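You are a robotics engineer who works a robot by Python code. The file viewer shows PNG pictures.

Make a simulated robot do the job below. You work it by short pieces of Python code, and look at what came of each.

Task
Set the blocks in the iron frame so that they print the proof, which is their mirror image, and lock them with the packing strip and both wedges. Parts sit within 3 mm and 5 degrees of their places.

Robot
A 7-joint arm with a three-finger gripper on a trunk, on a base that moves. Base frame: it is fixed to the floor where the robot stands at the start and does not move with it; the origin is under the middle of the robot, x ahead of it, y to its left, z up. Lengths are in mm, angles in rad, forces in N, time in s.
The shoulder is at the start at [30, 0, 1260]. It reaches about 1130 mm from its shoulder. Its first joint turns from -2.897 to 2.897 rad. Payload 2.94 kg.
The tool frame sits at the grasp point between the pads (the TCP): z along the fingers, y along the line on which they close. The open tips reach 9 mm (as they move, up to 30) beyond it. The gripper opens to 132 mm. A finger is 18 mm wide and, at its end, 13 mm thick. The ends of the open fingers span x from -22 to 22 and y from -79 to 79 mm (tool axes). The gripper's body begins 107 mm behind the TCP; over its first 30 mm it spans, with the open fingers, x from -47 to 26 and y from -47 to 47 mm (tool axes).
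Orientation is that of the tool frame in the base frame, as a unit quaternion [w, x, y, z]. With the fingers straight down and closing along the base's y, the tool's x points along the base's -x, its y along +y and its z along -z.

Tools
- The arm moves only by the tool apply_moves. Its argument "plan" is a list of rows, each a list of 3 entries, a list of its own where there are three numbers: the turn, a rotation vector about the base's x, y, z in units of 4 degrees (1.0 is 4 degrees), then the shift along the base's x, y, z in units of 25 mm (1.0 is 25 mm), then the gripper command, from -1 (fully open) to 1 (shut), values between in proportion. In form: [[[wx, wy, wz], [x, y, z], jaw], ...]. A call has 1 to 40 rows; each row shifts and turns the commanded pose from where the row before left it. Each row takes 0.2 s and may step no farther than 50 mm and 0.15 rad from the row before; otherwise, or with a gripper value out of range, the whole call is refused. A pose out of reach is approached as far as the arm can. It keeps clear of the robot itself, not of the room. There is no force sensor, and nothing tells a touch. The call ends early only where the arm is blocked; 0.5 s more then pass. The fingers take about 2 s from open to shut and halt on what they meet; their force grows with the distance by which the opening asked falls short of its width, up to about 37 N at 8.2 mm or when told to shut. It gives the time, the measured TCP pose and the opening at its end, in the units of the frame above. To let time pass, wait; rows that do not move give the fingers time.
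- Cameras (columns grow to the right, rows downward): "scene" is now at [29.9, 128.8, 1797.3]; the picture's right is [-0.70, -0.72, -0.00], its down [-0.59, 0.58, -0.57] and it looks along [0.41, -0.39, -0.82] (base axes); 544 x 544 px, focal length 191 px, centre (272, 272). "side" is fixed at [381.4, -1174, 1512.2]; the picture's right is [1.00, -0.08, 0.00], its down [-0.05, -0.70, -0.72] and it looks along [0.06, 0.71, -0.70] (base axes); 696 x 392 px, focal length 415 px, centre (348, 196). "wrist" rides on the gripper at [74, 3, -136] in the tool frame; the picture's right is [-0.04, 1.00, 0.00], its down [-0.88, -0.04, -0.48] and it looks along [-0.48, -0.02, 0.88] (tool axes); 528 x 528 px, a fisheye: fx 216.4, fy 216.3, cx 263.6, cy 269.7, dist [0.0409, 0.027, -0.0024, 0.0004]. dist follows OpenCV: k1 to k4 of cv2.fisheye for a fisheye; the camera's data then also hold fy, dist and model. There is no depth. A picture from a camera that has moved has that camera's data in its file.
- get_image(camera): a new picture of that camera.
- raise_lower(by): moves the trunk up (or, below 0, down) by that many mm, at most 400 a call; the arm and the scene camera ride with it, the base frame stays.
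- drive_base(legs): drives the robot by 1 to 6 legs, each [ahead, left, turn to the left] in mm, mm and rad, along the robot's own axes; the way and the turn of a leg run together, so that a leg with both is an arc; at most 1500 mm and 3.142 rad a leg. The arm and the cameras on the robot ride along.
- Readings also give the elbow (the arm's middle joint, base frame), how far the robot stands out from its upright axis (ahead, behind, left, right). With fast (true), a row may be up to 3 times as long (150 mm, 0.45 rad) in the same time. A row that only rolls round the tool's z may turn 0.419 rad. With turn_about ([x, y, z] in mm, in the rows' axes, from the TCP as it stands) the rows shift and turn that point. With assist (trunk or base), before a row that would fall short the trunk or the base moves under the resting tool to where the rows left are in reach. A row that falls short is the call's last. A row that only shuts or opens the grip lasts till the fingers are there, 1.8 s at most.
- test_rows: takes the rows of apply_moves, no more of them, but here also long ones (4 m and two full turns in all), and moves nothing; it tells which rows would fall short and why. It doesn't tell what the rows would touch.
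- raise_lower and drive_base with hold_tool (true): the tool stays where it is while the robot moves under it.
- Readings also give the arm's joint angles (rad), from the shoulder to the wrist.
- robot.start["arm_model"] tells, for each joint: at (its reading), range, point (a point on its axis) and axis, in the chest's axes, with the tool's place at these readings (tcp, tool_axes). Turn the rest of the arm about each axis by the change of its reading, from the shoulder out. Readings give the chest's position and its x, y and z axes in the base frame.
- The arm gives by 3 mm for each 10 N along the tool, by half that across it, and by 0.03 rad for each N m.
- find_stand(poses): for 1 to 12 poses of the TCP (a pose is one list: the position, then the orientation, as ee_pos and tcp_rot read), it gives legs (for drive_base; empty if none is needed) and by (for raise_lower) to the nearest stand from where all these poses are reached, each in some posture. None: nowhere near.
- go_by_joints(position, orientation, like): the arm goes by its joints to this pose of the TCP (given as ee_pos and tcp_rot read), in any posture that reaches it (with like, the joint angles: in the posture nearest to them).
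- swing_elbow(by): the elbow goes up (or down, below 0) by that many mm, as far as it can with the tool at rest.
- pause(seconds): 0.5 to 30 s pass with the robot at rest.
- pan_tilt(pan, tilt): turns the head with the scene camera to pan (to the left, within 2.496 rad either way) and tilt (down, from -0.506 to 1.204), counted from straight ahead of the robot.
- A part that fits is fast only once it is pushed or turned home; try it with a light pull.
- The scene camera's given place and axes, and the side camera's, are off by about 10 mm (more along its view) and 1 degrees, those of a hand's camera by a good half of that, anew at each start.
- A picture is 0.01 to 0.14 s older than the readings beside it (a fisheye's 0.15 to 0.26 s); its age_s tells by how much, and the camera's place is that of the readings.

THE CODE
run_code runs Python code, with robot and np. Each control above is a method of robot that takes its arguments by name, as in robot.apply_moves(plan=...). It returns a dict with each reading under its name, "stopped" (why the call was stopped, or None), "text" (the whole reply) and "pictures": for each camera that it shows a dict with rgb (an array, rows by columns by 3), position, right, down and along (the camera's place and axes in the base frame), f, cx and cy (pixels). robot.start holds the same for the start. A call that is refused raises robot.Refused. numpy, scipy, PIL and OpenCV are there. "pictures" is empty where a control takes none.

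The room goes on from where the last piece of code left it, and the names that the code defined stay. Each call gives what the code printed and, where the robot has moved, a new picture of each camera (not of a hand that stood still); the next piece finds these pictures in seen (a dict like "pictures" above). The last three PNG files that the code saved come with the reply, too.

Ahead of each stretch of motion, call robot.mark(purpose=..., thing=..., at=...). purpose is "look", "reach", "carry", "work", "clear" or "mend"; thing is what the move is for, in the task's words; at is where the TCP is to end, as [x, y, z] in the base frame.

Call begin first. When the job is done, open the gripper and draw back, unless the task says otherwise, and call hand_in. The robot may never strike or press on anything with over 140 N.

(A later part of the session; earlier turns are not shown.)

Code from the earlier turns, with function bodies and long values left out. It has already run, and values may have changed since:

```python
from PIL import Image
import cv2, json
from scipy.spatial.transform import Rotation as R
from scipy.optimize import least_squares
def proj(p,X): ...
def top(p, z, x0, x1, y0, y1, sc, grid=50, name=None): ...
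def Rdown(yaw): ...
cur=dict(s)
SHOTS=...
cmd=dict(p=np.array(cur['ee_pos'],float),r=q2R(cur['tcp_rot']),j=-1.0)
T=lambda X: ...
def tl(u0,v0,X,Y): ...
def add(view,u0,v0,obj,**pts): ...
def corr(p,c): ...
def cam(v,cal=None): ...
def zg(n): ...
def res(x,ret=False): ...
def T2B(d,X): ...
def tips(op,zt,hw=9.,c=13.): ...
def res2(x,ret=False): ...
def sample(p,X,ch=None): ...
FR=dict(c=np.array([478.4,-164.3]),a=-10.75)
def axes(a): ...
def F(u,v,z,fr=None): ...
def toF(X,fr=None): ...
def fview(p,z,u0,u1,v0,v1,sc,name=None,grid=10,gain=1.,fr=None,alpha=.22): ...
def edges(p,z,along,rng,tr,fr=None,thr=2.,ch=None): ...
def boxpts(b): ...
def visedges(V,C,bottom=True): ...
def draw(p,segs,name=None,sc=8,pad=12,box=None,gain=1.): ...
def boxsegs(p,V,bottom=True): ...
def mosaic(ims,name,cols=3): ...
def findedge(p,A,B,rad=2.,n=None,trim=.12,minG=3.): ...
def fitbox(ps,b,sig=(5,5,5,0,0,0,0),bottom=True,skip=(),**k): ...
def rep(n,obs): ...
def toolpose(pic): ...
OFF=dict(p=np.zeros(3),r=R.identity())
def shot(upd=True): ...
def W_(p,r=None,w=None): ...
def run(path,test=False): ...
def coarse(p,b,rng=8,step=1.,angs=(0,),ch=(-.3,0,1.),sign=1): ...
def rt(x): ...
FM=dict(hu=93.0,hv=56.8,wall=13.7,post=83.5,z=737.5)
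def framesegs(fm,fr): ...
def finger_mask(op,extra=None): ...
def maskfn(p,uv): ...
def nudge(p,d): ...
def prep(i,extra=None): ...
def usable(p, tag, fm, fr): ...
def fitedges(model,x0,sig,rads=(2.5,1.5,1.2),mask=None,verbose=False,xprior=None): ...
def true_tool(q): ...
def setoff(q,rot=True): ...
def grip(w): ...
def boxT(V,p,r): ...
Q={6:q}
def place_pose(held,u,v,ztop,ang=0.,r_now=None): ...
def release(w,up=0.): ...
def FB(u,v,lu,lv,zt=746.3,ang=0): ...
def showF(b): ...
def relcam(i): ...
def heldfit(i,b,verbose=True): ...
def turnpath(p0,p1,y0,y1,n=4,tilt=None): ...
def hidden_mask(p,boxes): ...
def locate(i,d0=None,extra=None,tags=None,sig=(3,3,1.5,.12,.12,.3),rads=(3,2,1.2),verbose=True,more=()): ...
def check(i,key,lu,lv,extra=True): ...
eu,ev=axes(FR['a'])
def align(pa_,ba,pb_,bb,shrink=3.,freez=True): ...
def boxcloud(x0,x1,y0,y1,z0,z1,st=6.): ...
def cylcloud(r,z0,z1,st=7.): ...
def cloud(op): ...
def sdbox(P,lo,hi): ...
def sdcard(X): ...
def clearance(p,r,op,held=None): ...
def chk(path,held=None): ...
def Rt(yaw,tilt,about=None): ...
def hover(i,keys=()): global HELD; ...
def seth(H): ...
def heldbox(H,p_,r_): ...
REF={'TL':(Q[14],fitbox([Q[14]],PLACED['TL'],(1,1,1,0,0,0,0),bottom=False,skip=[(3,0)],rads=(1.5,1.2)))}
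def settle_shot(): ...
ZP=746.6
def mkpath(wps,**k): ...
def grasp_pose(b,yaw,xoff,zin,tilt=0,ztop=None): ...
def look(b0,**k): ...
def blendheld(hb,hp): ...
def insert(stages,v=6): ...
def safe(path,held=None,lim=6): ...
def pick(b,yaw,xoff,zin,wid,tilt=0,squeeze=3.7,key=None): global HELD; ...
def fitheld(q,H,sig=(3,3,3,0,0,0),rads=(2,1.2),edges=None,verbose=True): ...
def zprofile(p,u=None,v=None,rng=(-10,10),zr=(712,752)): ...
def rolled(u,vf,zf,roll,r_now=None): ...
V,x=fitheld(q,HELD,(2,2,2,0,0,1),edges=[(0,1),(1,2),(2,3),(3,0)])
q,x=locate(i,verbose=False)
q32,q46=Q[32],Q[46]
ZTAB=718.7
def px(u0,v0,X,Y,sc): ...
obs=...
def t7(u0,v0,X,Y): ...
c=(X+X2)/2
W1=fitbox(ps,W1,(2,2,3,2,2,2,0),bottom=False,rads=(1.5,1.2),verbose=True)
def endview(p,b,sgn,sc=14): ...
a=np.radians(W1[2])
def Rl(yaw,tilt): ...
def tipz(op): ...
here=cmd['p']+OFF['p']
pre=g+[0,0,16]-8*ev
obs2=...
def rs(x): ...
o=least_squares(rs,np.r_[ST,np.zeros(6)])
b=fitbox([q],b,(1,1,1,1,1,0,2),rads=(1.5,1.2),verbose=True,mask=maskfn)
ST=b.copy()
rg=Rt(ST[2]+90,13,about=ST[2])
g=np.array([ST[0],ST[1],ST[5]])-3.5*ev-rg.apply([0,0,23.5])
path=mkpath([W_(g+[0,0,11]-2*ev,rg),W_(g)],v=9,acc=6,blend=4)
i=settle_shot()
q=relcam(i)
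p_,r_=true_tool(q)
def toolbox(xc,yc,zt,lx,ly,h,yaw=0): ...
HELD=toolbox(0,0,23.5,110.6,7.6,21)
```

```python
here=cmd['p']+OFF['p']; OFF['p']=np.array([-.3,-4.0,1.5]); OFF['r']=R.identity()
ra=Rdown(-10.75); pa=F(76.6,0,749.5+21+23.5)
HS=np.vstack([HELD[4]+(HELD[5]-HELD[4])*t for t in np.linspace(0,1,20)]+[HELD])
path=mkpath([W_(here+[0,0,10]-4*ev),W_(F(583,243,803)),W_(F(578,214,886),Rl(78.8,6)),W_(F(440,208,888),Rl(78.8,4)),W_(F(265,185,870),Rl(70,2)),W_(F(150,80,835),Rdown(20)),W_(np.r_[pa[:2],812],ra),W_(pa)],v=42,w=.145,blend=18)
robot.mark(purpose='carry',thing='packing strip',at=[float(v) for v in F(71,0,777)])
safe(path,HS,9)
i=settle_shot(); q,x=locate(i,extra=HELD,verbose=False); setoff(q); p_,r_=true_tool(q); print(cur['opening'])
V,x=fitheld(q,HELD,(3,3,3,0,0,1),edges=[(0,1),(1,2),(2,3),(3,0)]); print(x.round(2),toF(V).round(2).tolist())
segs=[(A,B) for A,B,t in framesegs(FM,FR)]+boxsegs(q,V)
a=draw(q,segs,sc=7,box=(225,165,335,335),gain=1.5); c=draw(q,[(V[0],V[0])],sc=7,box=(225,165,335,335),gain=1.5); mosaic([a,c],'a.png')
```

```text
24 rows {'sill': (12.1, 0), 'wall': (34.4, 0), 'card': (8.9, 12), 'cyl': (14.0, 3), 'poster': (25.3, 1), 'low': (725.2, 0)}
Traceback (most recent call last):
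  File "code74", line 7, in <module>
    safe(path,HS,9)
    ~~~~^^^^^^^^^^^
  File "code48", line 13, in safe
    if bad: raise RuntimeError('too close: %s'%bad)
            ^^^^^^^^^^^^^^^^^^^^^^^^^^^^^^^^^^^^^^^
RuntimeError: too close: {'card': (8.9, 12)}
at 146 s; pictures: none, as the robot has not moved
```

```python
path=mkpath([W_(here+[0,0,10]-4*ev),W_(F(583,243,803)),W_(F(578,214,892),Rl(78.8,6)),W_(F(440,210,894),Rl(78.8,4)),W_(F(240,205,880),Rl(72,2)),W_(F(140,90,838),Rdown(22)),W_(np.r_[pa[:2],812],ra),W_(pa)],v=42,w=.145,blend=18)
safe(path,HS,11)
i=settle_shot(); q,x=locate(i,extra=HELD,verbose=False); setoff(q); p_,r_=true_tool(q); print(cur['opening'])
V,x=fitheld(q,HELD,(3,3,3,0,0,1),edges=[(0,1),(1,2),(2,3),(3,0)]); print(x.round(2),toF(V).round(2).tolist())
segs=[(A,B) for A,B,t in framesegs(FM,FR)]+boxsegs(q,V)
a=draw(q,segs,sc=7,box=(225,165,335,335),gain=1.5); c=draw(q,[(V[0],V[0])],sc=7,box=(225,165,335,335),gain=1.5); mosaic([a,c],'a.png')
```

```text
25 rows {'sill': (12.2, 0), 'wall': (34.4, 0), 'card': (38.8, 13), 'cyl': (14.4, 3), 'poster': (25.3, 1), 'low': (725.1, 0)}
None t 152.1 [462.0, -239.1, 792.7] [0.0, 0.095, 0.995, 0.0] open 8.1 q [-0.33, 0.504, 0.857, 1.557, 0.01, 0.22, 0.51]
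shot 54 tcp [ 463.16 -239.39  793.92] F [ 76.06  -1.26 793.92] off [-1.44 -3.24  1.42] [ 0.08  0.12 -0.16] ee-cam [-0.9  0.5 -1. ]
  nudge [ 0.92 -1.38 -0.1  -0.01  0.03  0.08]
true tcp [ 464.02 -240.68  793.78] F [ 77.17  -0.18 793.78] off [-0.58 -4.52  1.28] [ 0.07  0.16 -0.08]
8.1
   edges 47:-0.13 4:0.00 44:-0.24 3:0.04
[-0.17 -0.48  0.54  0.    0.   -0.32] [[81.85, 54.94, 770.66], [81.07, -55.66, 770.99], [73.47, -55.6, 770.99], [74.25, 54.99, 770.67], [81.83, 54.88, 749.66], [81.05, -55.72, 749.99], [73.45, -55.66, 749.99], [74.23, 54.93, 749.67]]
at 153 s; pictures: scene, wrist, side, a.png
```

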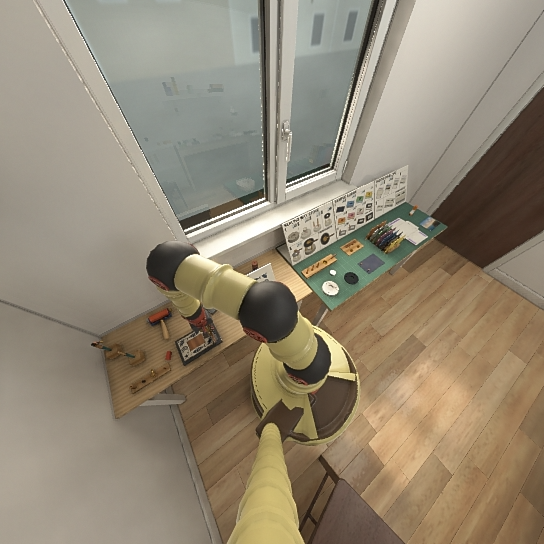

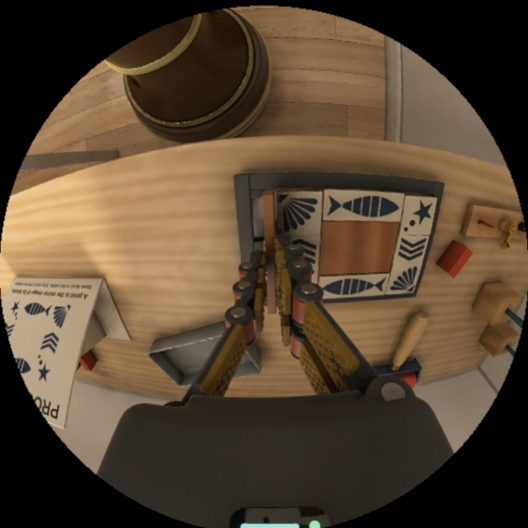

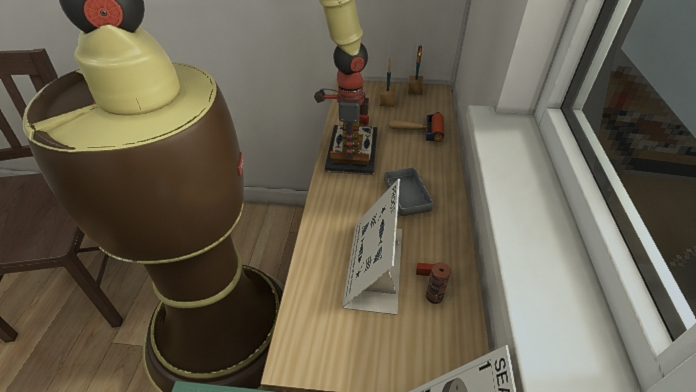

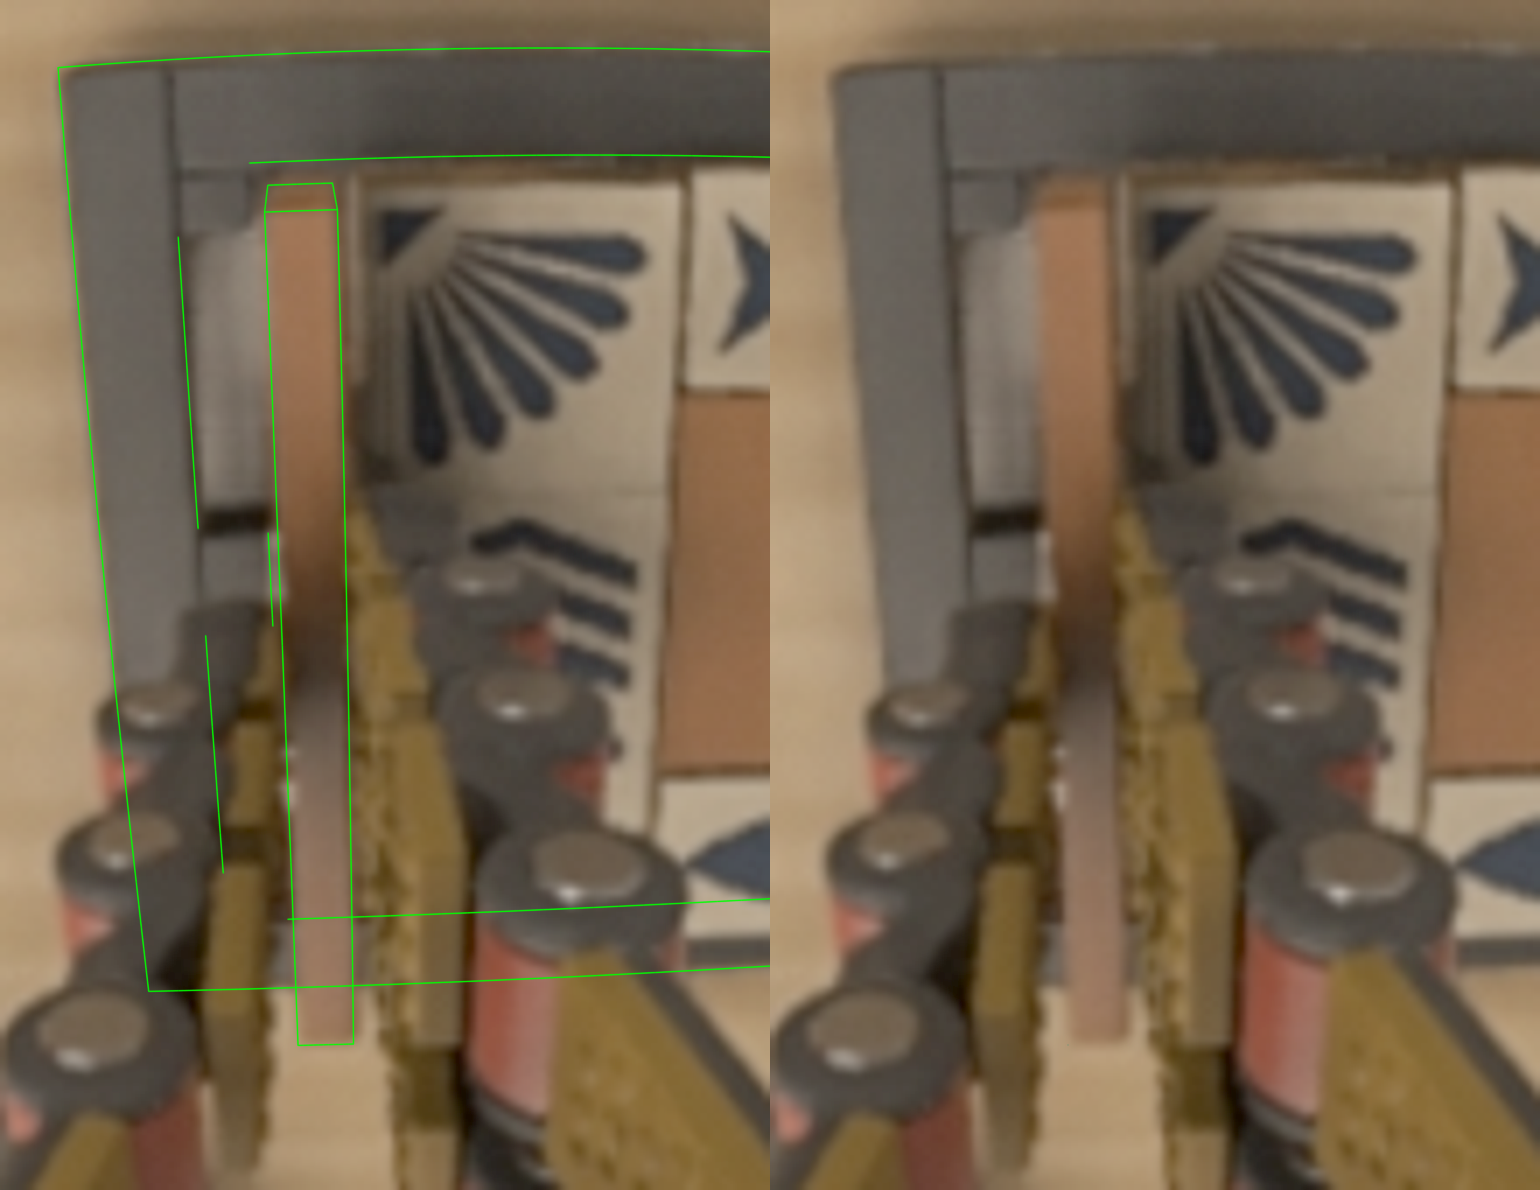

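```python
qq=dict(q,mask=None)
def report(qq,keys=None):
    T={'BR':('sh',FB(50.4,-35.3,39.8,39.8,ZP)),'Fn':('f2',FB(-10.8,-42.3,27.8,79.8,ZP,90)),'Ff':('f1',FB(-11.3,42.6,27.8,79.8,ZP,90)),'TR':('s1',FB(50.2,36.4,39.8,39.8,ZP)),'WR':('wB',FB(50.9,.5,31.9,39.8,ZP,90)),'TL':('TL',REF['TL'][1]*[1,1,1,1,1,0,1]+[0,0,0,0,0,ZP,0]),'BL':('BL',REF['BL'][1]*[1,1,1,1,1,0,1]+[0,0,0,0,0,ZP,0])}
    for k,(rk,b0) in T.items():
        if keys is None or k in keys: print(k,showF(align(*REF[rk],qq,np.array(b0),freez=False))[:30])
report(qq,['BR','Fn','TL','BL'])
print(edges(qq,737.5,'u',(84,92),(-75,-45)),edges(qq,737.5,'u',(40,65),(-75,-50)),edges(qq,737.5,'u',(-40,20),(-75,-50)),edges(qq,737.5,'u',(-60,0),(55,75)))
print('seam in 39',edges(Q[39],737.5,'u',(85,92),(-62,-45)),edges(Q[39],737.5,'u',(85,92),(45,62)))
print('seam in 29',edges(Q[29],737.5,'u',(85,92),(-62,-45)))
```

```text
BR u 50.53 v -34.75 ang 0.32 lu 3
Fn u -10.36 v -42.04 ang 89.98 lu
TL u -72.54 v 37.62 ang -0.11 lu 
BL u -72.28 v -35.07 ang 0.32 lu 
[(-74.4, -9.5), (-70.55, -11.5), (-68.95, 10.9), (-57.9, 3.6), (-56.6, -14.2), (-54.9, 9.2), (-49.5, 3.5), (-47.65, 6.7)] [(-70.4, -12.4), (-59.1, -2.3), (-56.3, 10.2), (-53.25, 31.2), (-50.6, -9.2)] [(-70.4, -13.7), (-59.2, -3.6), (-55.0, 52.3), (-52.85, -3.0)] [(59.65, 11.3), (63.65, -32.8), (70.65, 19.9)]
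seam in 39 [(-58.4, 3.4), (-57.2, -16.0), (-55.75, 9.6), (-48.8, -16.6)] [(49.15, 30.3), (56.2, -21.3), (57.85, 21.4)]
seam in 29 [(-58.2, 4.3), (-56.9, -13.8), (-55.65, 9.8), (-50.3, 6.1), (-48.8, -30.3), (-46.75, 2.1)]
at 153 s; pictures: none, as the robot has not moved
```

```python
HELD=boxT(V,p_,r_); OFF['p']=OFF['p']-0.55*ev-0.1*eu
zin=HELD[:4,2].mean(); ztop=776.8-zin; print(zin,ztop)
insert([(76.7,0.25,766),(76.6,0.25,ztop+1),(75.5,0.25,ztop)],v=7)
robot.mark(purpose='work',thing='packing strip',at=[float(v) for v in F(70.5,0,776.8)])
insert([(71.0,0.25,ztop)],v=2.5)
i=settle_shot(); q,x=locate(i,extra=HELD,verbose=False); p_,r_=true_tool(q); print('tcp',toF(p_).round(2),'extra',(p_-cmd['p']-OFF['p']).round(2),cur['opening'])
V,x=fitheld(q,HELD,(3,3,3,0,0,1),edges=[(0,1),(1,2),(2,3),(3,0)]); print(x.round(2),toF(V)[:4].round(2).tolist())
report(dict(q,mask=None),['BR','Fn','TL','BL'])
draw(q,[(V[0],V[0])],'a.png',sc=6,box=(220,160,460,335),gain=1.5)
```

```text
22.956620383650232 753.8433796163497
None t 153.7 [463.8, -236.8, 777.3] [0.002, 0.091, 0.996, -0.003] open 8.1 q [-0.339, 0.543, 0.862, 1.529, -0.031, 0.204, 0.55]
None t 154.5 [464.6, -233.9, 776.6] [0.001, 0.09, 0.996, -0.004] open 8.1 q [-0.346, 0.548, 0.859, 1.52, -0.033, 0.211, 0.559]
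shot 55 tcp [ 466.16 -232.67  777.21] F [ 68.9    0.43 777.21] off [-0.71 -2.78  1.7 ] [-0.22  0.05  0.01] ee-cam [-1.6 -1.2 -0.6]
  nudge [-0.26 -1.17 -0.   -0.09 -0.05 -0.04]
tcp [ 70.34   0.55 777.3 ] extra [0.24 0.11 0.5 ] 8.1
   edges 40:-0.03 4:0.00 41:-0.52 3:0.08
[-0.32  0.11  0.87  0.    0.    0.02] [[74.67, 55.53, 755.46], [74.8, -55.07, 755.03], [67.2, -55.08, 754.98], [67.07, 55.52, 755.41]]
BR u 46.45 v -35.49 ang 0.84 lu 3
Fn u -12.84 v -42.47 ang 90.13 lu
TL u -73.35 v 37.24 ang 0.33 lu 3
BL u -73.00 v -35.36 ang -0.52 lu
at 155 s; pictures: scene, wrist, side, a.png
```

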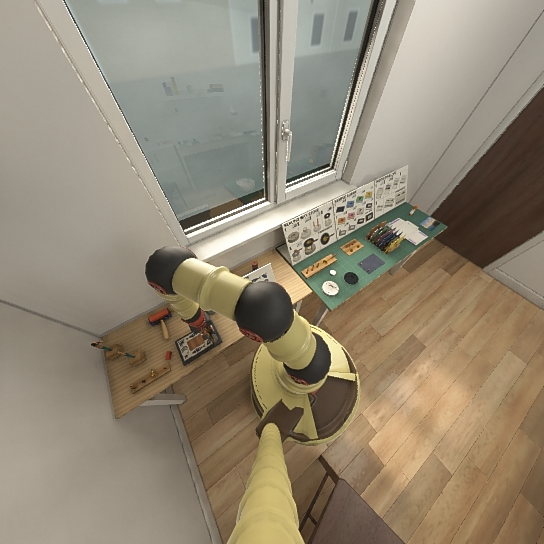

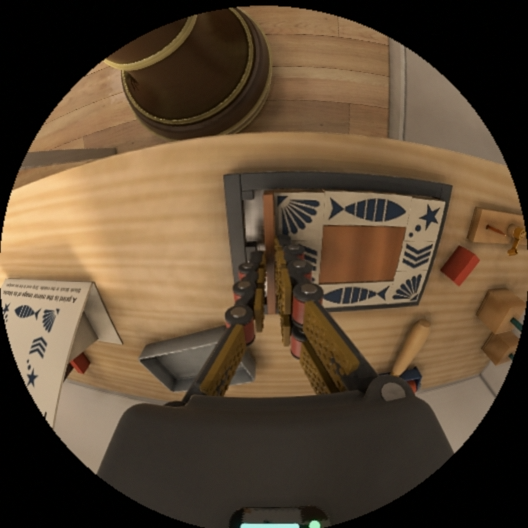

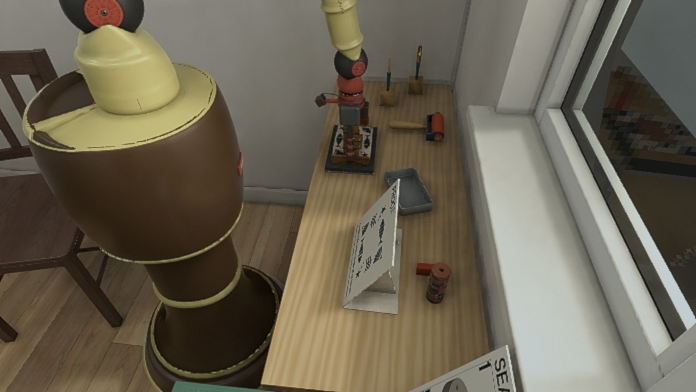

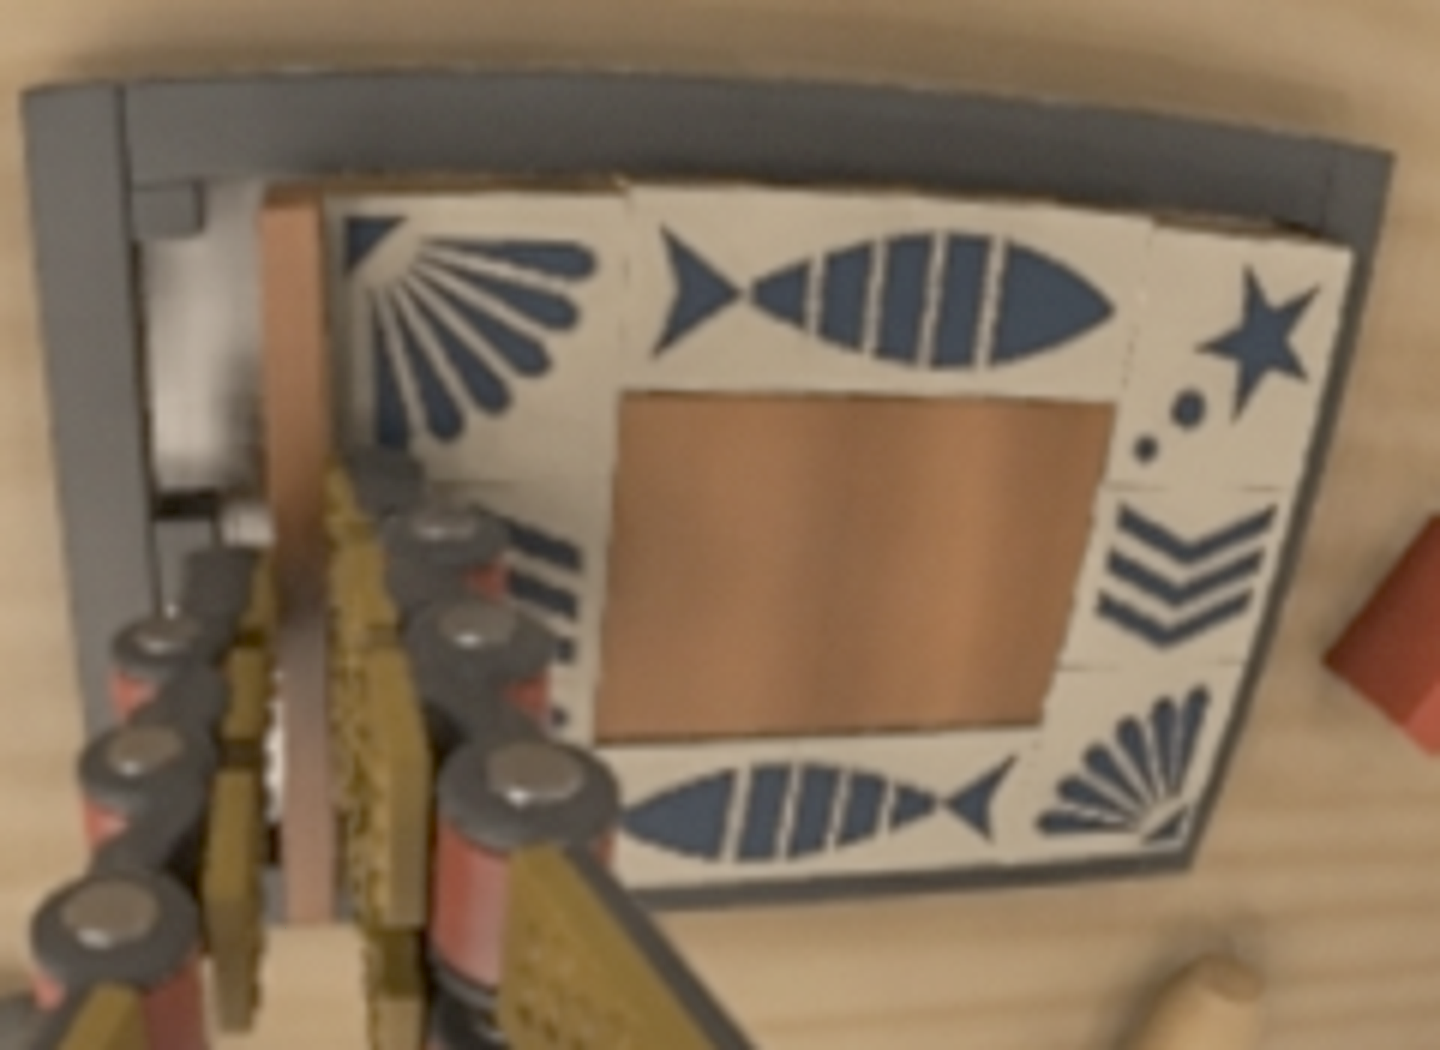

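```python
robot.mark(purpose='clear',thing='packing strip',at=[float(v) for v in F(70.5,0,810)])
release(13)
i=settle_shot(); q,x=locate(i,verbose=False); p_,r_=true_tool(q); print('tcp',toF(p_).round(2),(p_-cmd['p']).round(2)); qq=dict(q,mask=None)
b=fitbox([qq],FB(70.8,0.2,7.7,110.6,745),(2,2,1,0,0,5,0),bottom=False,rads=(3,2,1.2),verbose=True); print(showF(b))
a=draw(q,boxsegs(q,boxpts(b),False),sc=6,box=(220,160,330,335),gain=1.5); c=draw(q,[(p_,p_)],sc=6,box=(220,160,330,335),gain=1.5); mosaic([a,c],'a.png')
im=top(Q[8],733,450,600,-70,90,5,grid=20).copy()
g,rg=grasp_pose(W1,W1[2]-180,0,25.3)
for box in (toolbox(0,20.5,0,45,13,1),toolbox(0,-20.5,0,19,13,1)):
    X=g+rg.apply(box[:4]); cv2.polylines(im,[np.round(np.stack([(90-X[:,1])*5,(600-X[:,0])*5],1)).astype(np.int32)],True,(0,255,0),1)
Image.fromarray(im).save('b.png')
```

```text
None t 155.7 [464.6, -234.1, 777.1] [0.0, 0.091, 0.996, 0.0] open 12.9 q [-0.344, 0.546, 0.859, 1.522, -0.01, 0.209, 0.538]
shot 56 tcp [ 465.74 -231.98  778.12] F [ 68.3   -0.11 778.12] off [-1.13 -2.09  2.61] [-0.06  0.09 -0.15] ee-cam [-1.1 -2.1 -1. ]
  nudge [-0.09 -2.02 -0.27 -0.03 -0.08 -0.05]
tcp [ 70.41   0.39 777.98] [-1.03 -4.26  2.46]
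   edges 38:-0.17 3:-0.02 46:-0.32 4:-0.01
u 71.09 v -1.00 ang -0.50 lu 7.70 lv 110.60 z 746.81
at 156 s; pictures: scene, wrist, side, a.png, b.png
```

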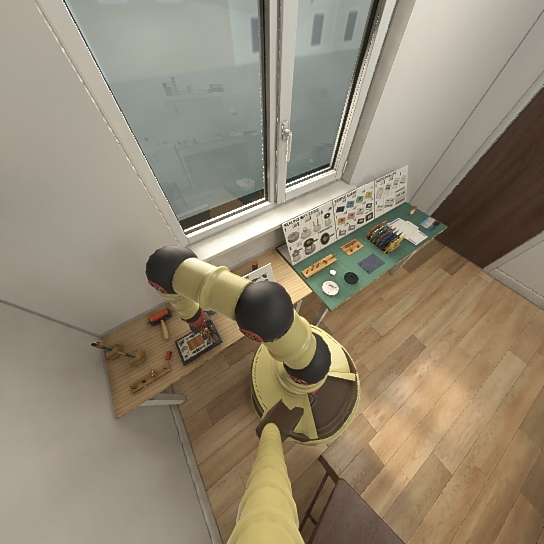

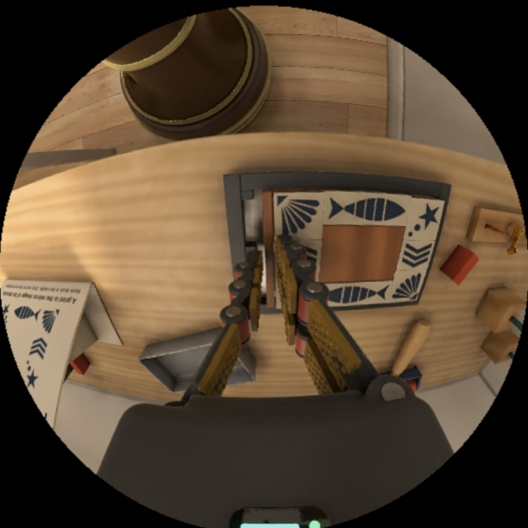

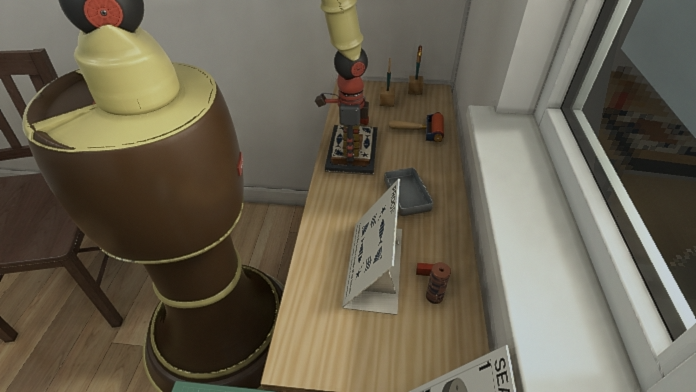

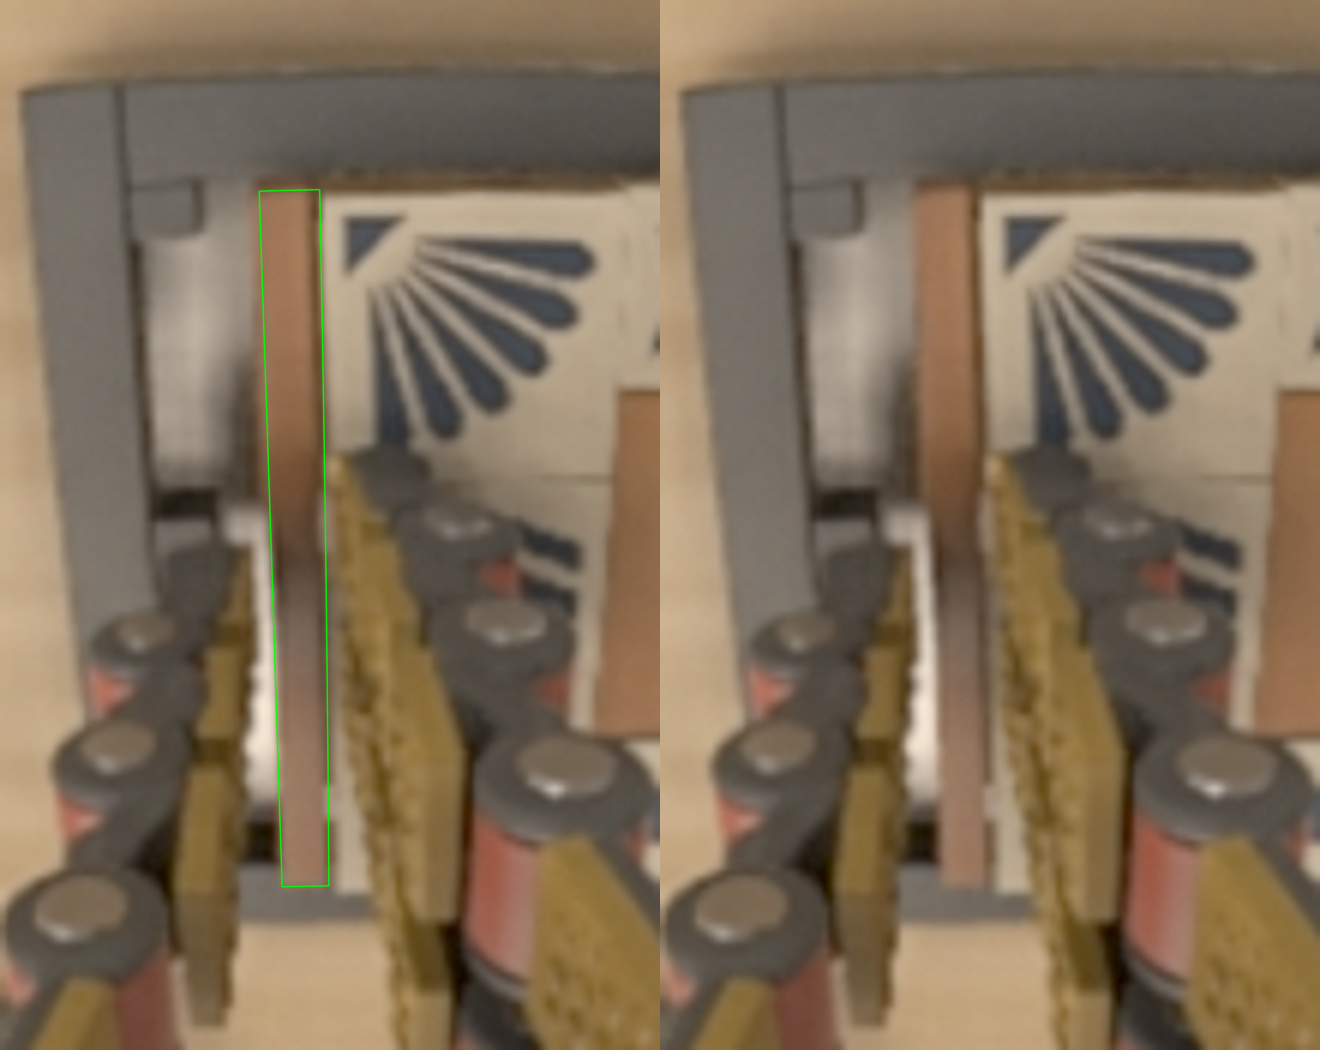

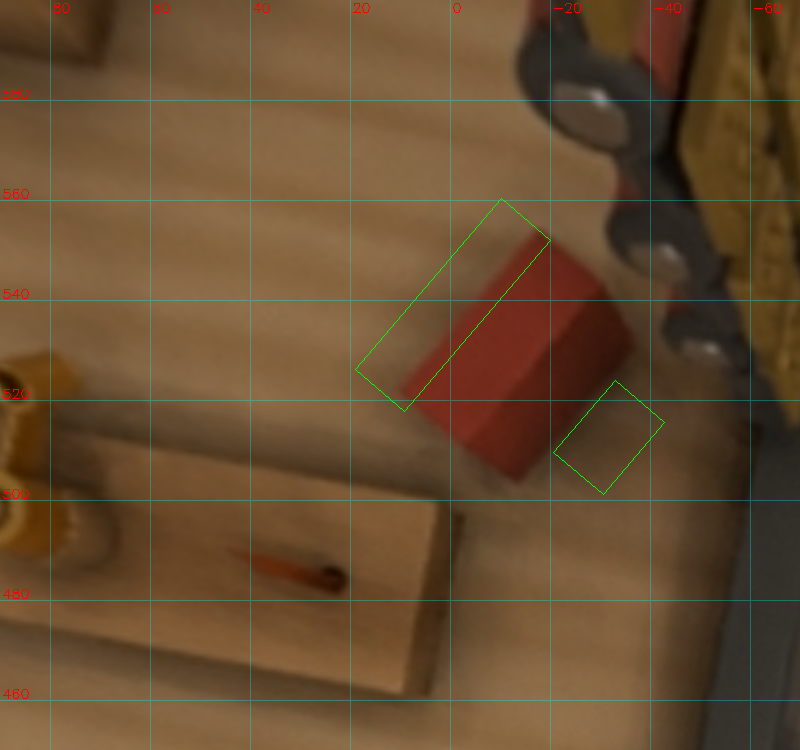

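```python
PLACED={'TL':FB(-73.2,37.2,39.7,39.7,ZP),'WL':FB(-73.1,1.2,39.7,31.7,ZP),'BL':FB(-73.0,-35.4,39.7,39.7,ZP),'Ff':FB(-13.2,42.6,79.7,27.7,ZP),'Fn':FB(-13.,-42.4,79.7,27.7,ZP),
 'TR':FB(46.6,36.4,39.7,39.7,ZP),'WR':FB(46.6,.4,39.7,31.7,ZP),'BR':FB(46.5,-35.4,39.7,39.7,ZP),'ST':FB(71.2,0,7.7,110.6,744)}
here=cmd['p']+OFF['p']; OFF['p']=np.array([-.4,-4.0,1.5]); OFF['r']=R.identity()
W1=np.array([525.84,-16.13,139.6-180,39.8,15.7,747.3,29])
g,rg=grasp_pose(W1,W1[2],0,25.3); pre=g+[0,0,20]
path=mkpath([W_(np.r_[here[:2],808]),W_(np.r_[g[:2],808],rg,29),W_(pre)],v=42,blend=16)
robot.mark(purpose='reach',thing='wedge',at=[float(v) for v in g])
safe(path,None,12)
i=settle_shot(); q,x=locate(i,verbose=False); setoff(q); q['mask']=None
b=fitbox([q],coarse(q,W1,ch=(1,-1,0),rng=5),(5,5,5,2,2,0,0),bottom=False,rads=(1.5,1.2),verbose=True); print(b)
draw(q,boxsegs(q,boxpts(b)),'a.png',sc=7,box=(200,190,340,320),gain=1.4)
```

```text
10 rows {'sill': (238.8, 0), 'wall': (267.6, 8), 'card': (201.4, 0), 'cyl': (410.7, 0), 'poster': (600.8, 0), 'low': (753.4, 0)}
None t 158.7 [524.3, -14.4, 791.2] [-0.002, 0.347, 0.938, -0.001] open 28.5 q [-0.639, 0.791, 0.646, 1.182, 0.002, 0.52, 1.346]
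shot 57 tcp [524.54 -13.05 792.05] F [-157.75   16.82  792.05] off [-1.7  -0.92  0.95] [-0.03  0.19 -0.23] ee-cam [-0.1 -1.5 -0.8]
  nudge [ 1.45 -1.47  0.69 -0.02  0.03  0.17]
true tcp [526.08 -14.4  792.73] F [-156.72   18.59  792.73] off [-0.16 -2.27  1.63] [-0.06  0.22 -0.06]
   edges 15:0.02 6:0.01 15:-0.03 7:-0.07
[526.3093 -15.696  -40.5415  39.0442  15.4948 747.3     29.    ]
at 159 s; pictures: scene, wrist, side, a.png
```

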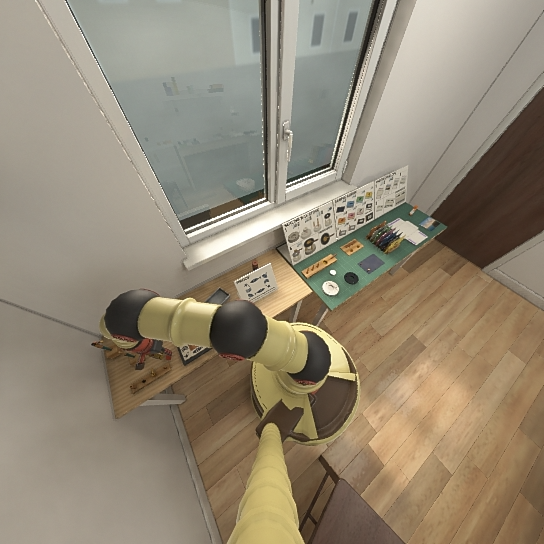

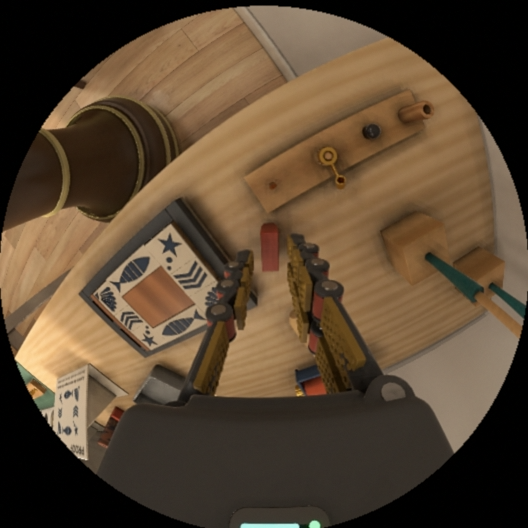

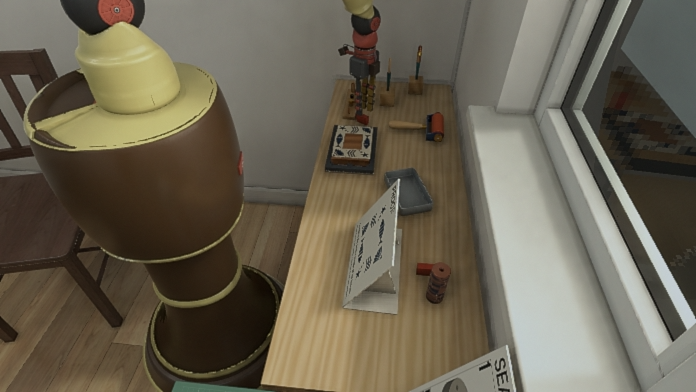

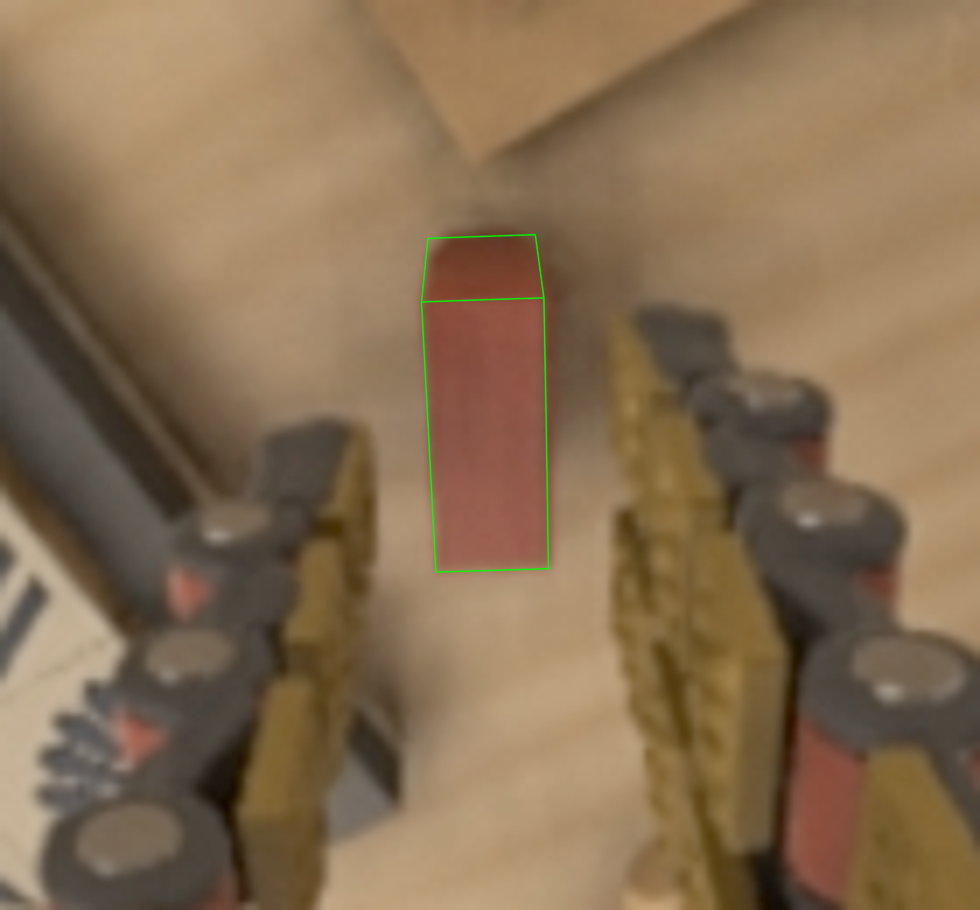

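```python
from PIL import Image
im=robot.get_image(camera='side')['pictures']['side']['rgb']
Image.fromarray(im).resize((1392,784),Image.LANCZOS).save('s.png')
im=robot.get_image(camera='wrist')['pictures']['wrist']['rgb']
Image.fromarray(im).resize((1056,1056),Image.LANCZOS).save('w.png')
```

```text
at 159 s; pictures: s.png, w.png
```

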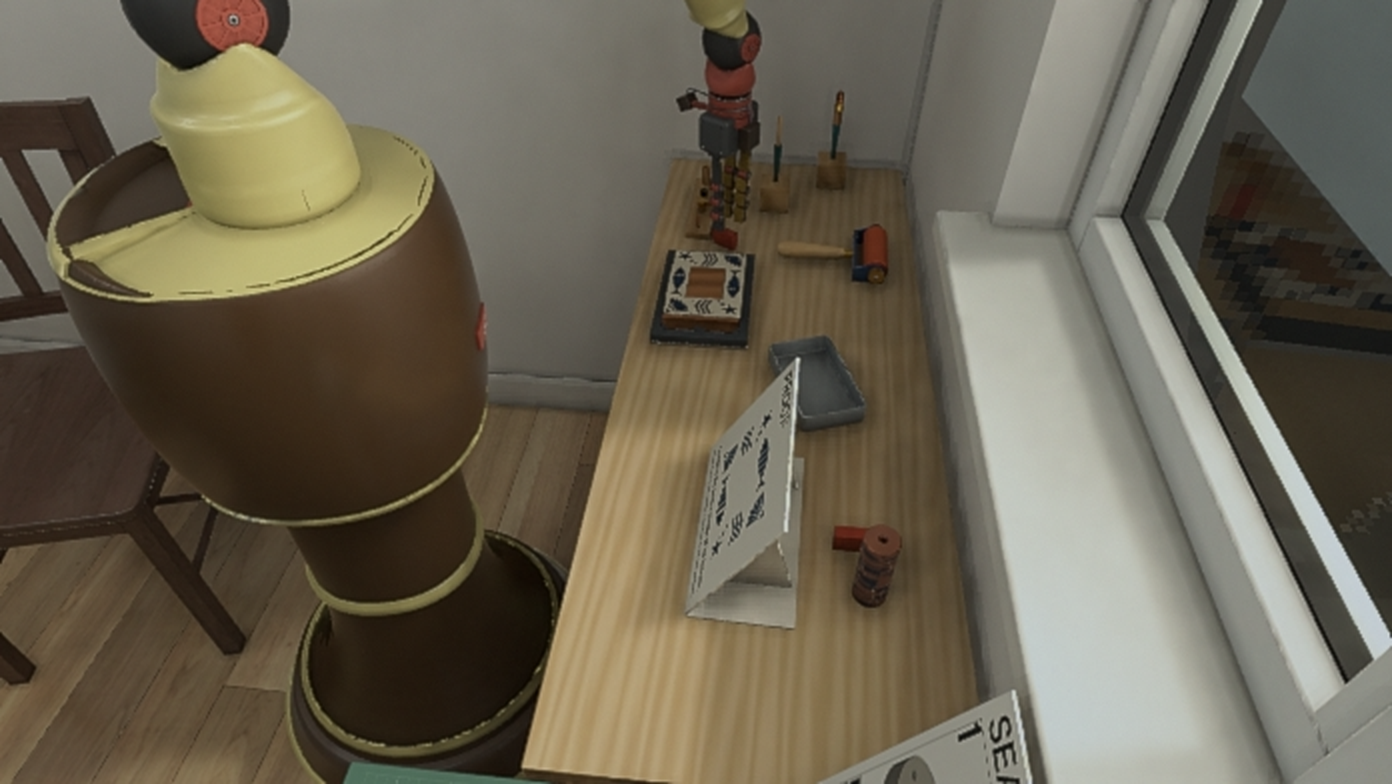

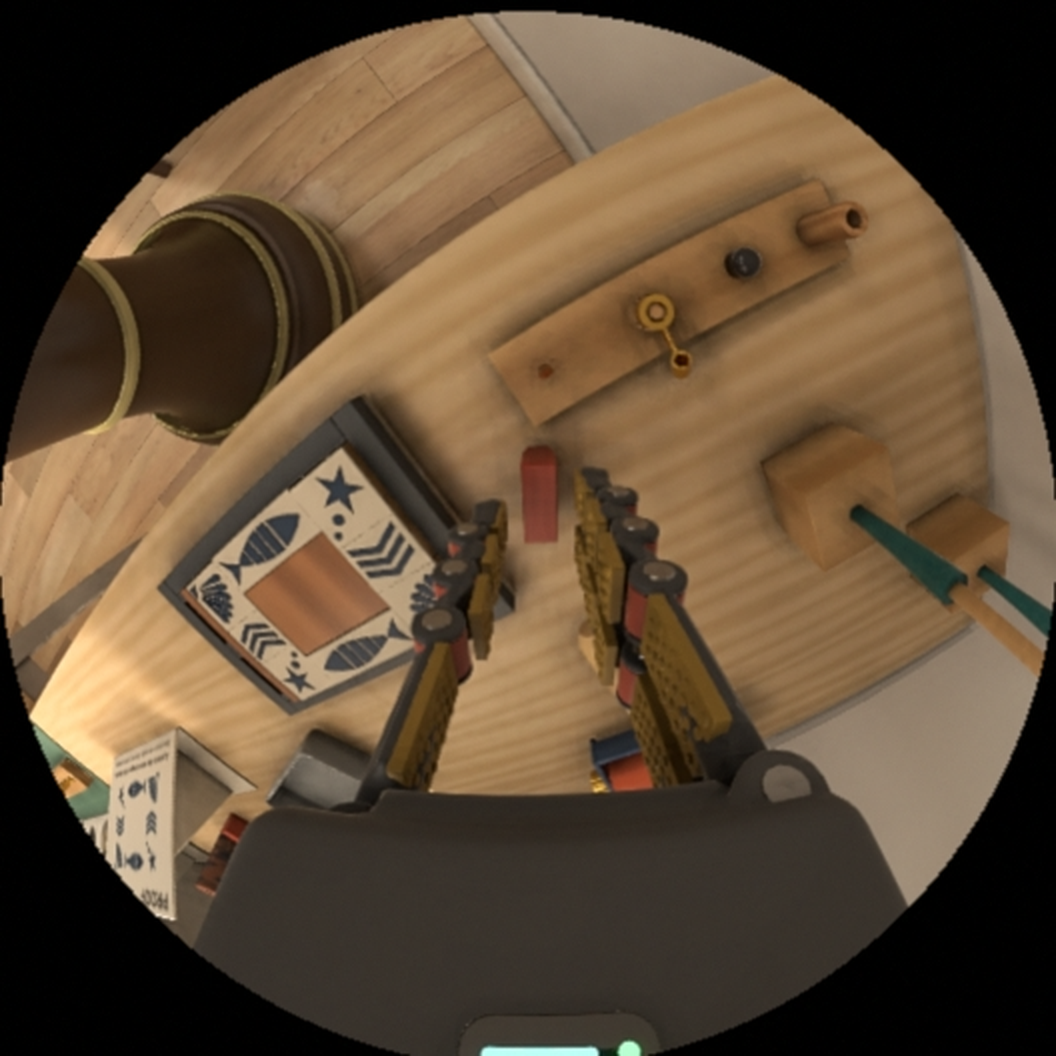

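```python
W1=b.copy(); W1[3:5]=39.5,15.6
g,rg=grasp_pose(W1,W1[2],0,25.3)
robot.mark(purpose='reach',thing='wedge',at=[float(x) for x in g])
here=pick(W1,W1[2],0,25.3,15.6,squeeze=4.5)
print(here,cur['opening'])
q=relcam(len(SHOTS)-1); p_,r_=true_tool(q)
draw(q,boxsegs(q,p_+r_.apply(HELD)),'a.png',sc=8,box=(210,200,330,320),gain=1.3)
```

```text
3 rows {'sill': (336.2, 0), 'wall': (267.2, 0), 'card': (414.3, 2), 'cyl': (611.7, 2), 'poster': (817.5, 2), 'low': (740.3, 2)}
None t 160.2 [524.9, -15.4, 770.9] [-0.002, 0.347, 0.938, -0.001] open 28.5 q [-0.637, 0.833, 0.648, 1.155, 0.002, 0.503, 1.342]
None t 161.6 [524.7, -15.8, 770.8] [-0.001, 0.347, 0.938, 0.001] open 16.1 q [-0.635, 0.827, 0.653, 1.159, 0.003, 0.494, 1.34]
shot 58 tcp [526.59 -14.85 771.59] F [-156.36   19.17  771.59] off [ 0.12 -1.43  0.62] [ 0.22  0.08 -0.08] ee-cam [-1.9 -0.9 -0.8]
   edges 12:0.10 7:-0.02 15:-0.01 5:-0.18
in hand [ 0.4  -0.76 25.3 ] yaw -178.8
[526.3093 -15.696  772.6   ] 16.1
at 162 s; pictures: scene, wrist, side, a.png
```

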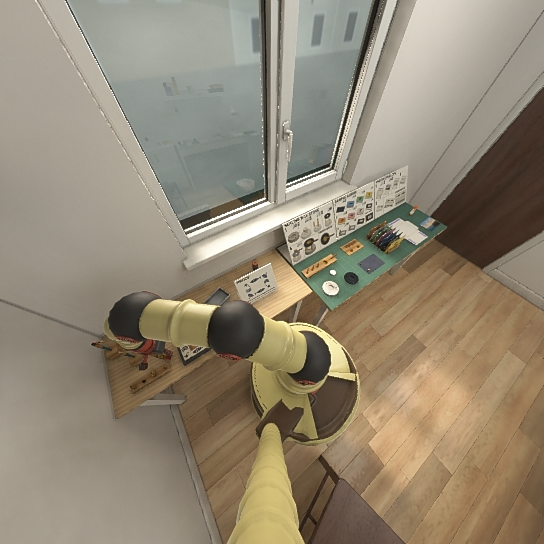

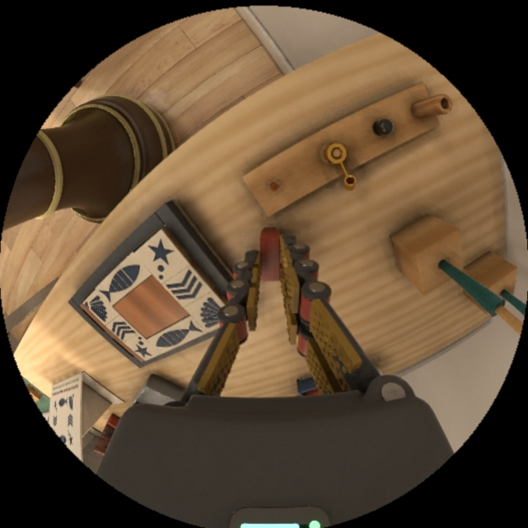

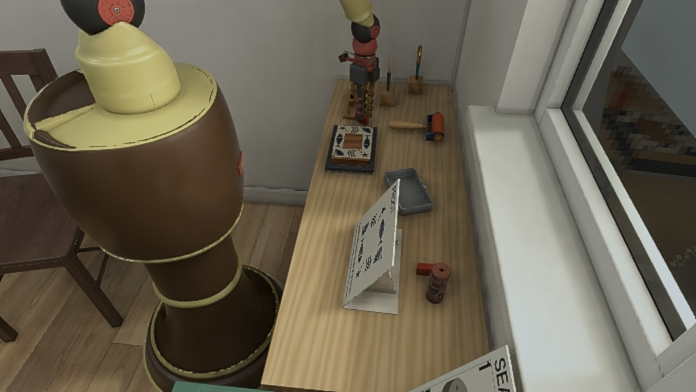

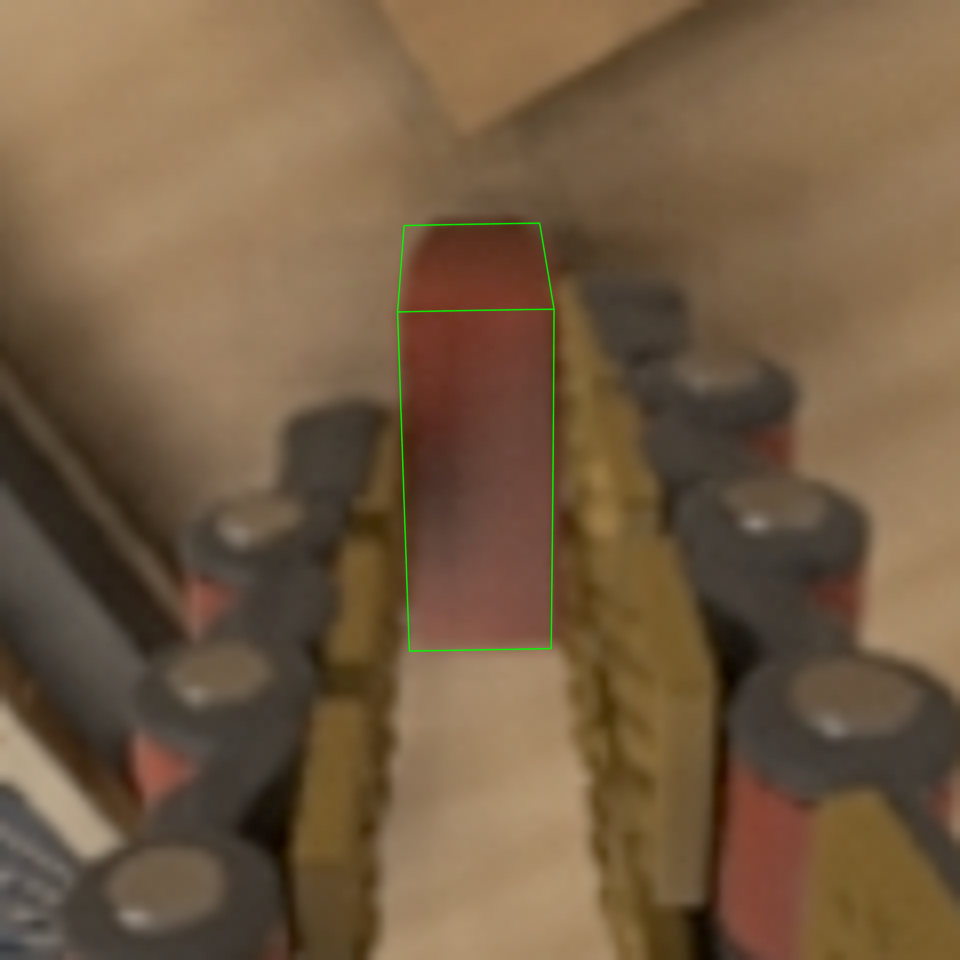

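```python
p1,r1=place_pose(HELD,84,28,778)
robot.mark(purpose='carry',thing='wedge',at=[float(x) for x in place_pose(HELD,84,28,753.5)[0]])
print(p1,r1.as_euler('zyx',degrees=True))
OFF['p']=OFF['p']*[1,1,1]
w=[W_(here+[0,0,48])]
OFF['p']=np.array([-0.4,-3.8,1.5])
w+=[W_(np.r_[p1[:2],820.],r1),W_(p1,r1)]
path=mkpath(w,v=30,acc=10,blend=14)
for st in path: print(toF(st[0]+OFF['p']).round(1))
safe(path,HELD)
i=settle_shot()
q,hb=hover(i)
```

```text
[ 490.9603 -252.0943  803.3   ] [-170.45     -0.0242 -179.6939]
[-153.9   19.1  783.8]
[-153.9   19.1  805. ]
[-140.2   19.6  820.4]
[-110.4   20.8  820.4]
[-80.6  22.  820.3]
[-50.8  23.1 820.3]
[-20.9  24.3 820.2]
[  8.9  25.5 820.1]
[ 38.2  26.6 820.1]
[ 62.6  27.6 820. ]
[ 80.   28.3 819. ]
[ 83.3  28.4 809.9]
[ 83.4  28.4 803.3]
13 rows {'sill': (208.6, 12), 'wall': (261.9, 11), 'card': (183.6, 12), 'cyl': (387.9, 12), 'poster': (582.1, 12), 'low': (723.8, 0)}
None t 164.6 [489.2, -249.7, 802.2] [0.001, 0.085, 0.996, 0.002] open 16.1 q [-0.288, 0.515, 0.831, 1.524, 0.014, 0.265, 0.443]
shot 59 tcp [ 490.76 -250.16  802.17] F [ 81.5   27.86 802.17] off [-0.6  -1.87  0.37] [-0.11  0.09 -0.13] ee-cam [-1.6  0.3  0.1]
  nudge [-0.11 -1.91  1.3  -0.11 -0.04  0.01]
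true tcp [ 490.74 -252.31  803.54] F [ 83.61  28.24 803.54] off [-0.62 -4.01  1.74] [-0.21  0.05 -0.13]
   edges 12:0.09 7:0.02 16:-0.04 7:0.07
  held u 84.23 v 28.01 ang -0.88 lu 15.60 lv 39.50 z 778.24 | predicted u 84.31 v 27.91 ang -0.07 lu 15.60 lv 39.50 z 778.24
  tilt of held [-0.05  0.08  0.05 -0.08]
at 165 s; pictures: scene, wrist, side, a.png
```

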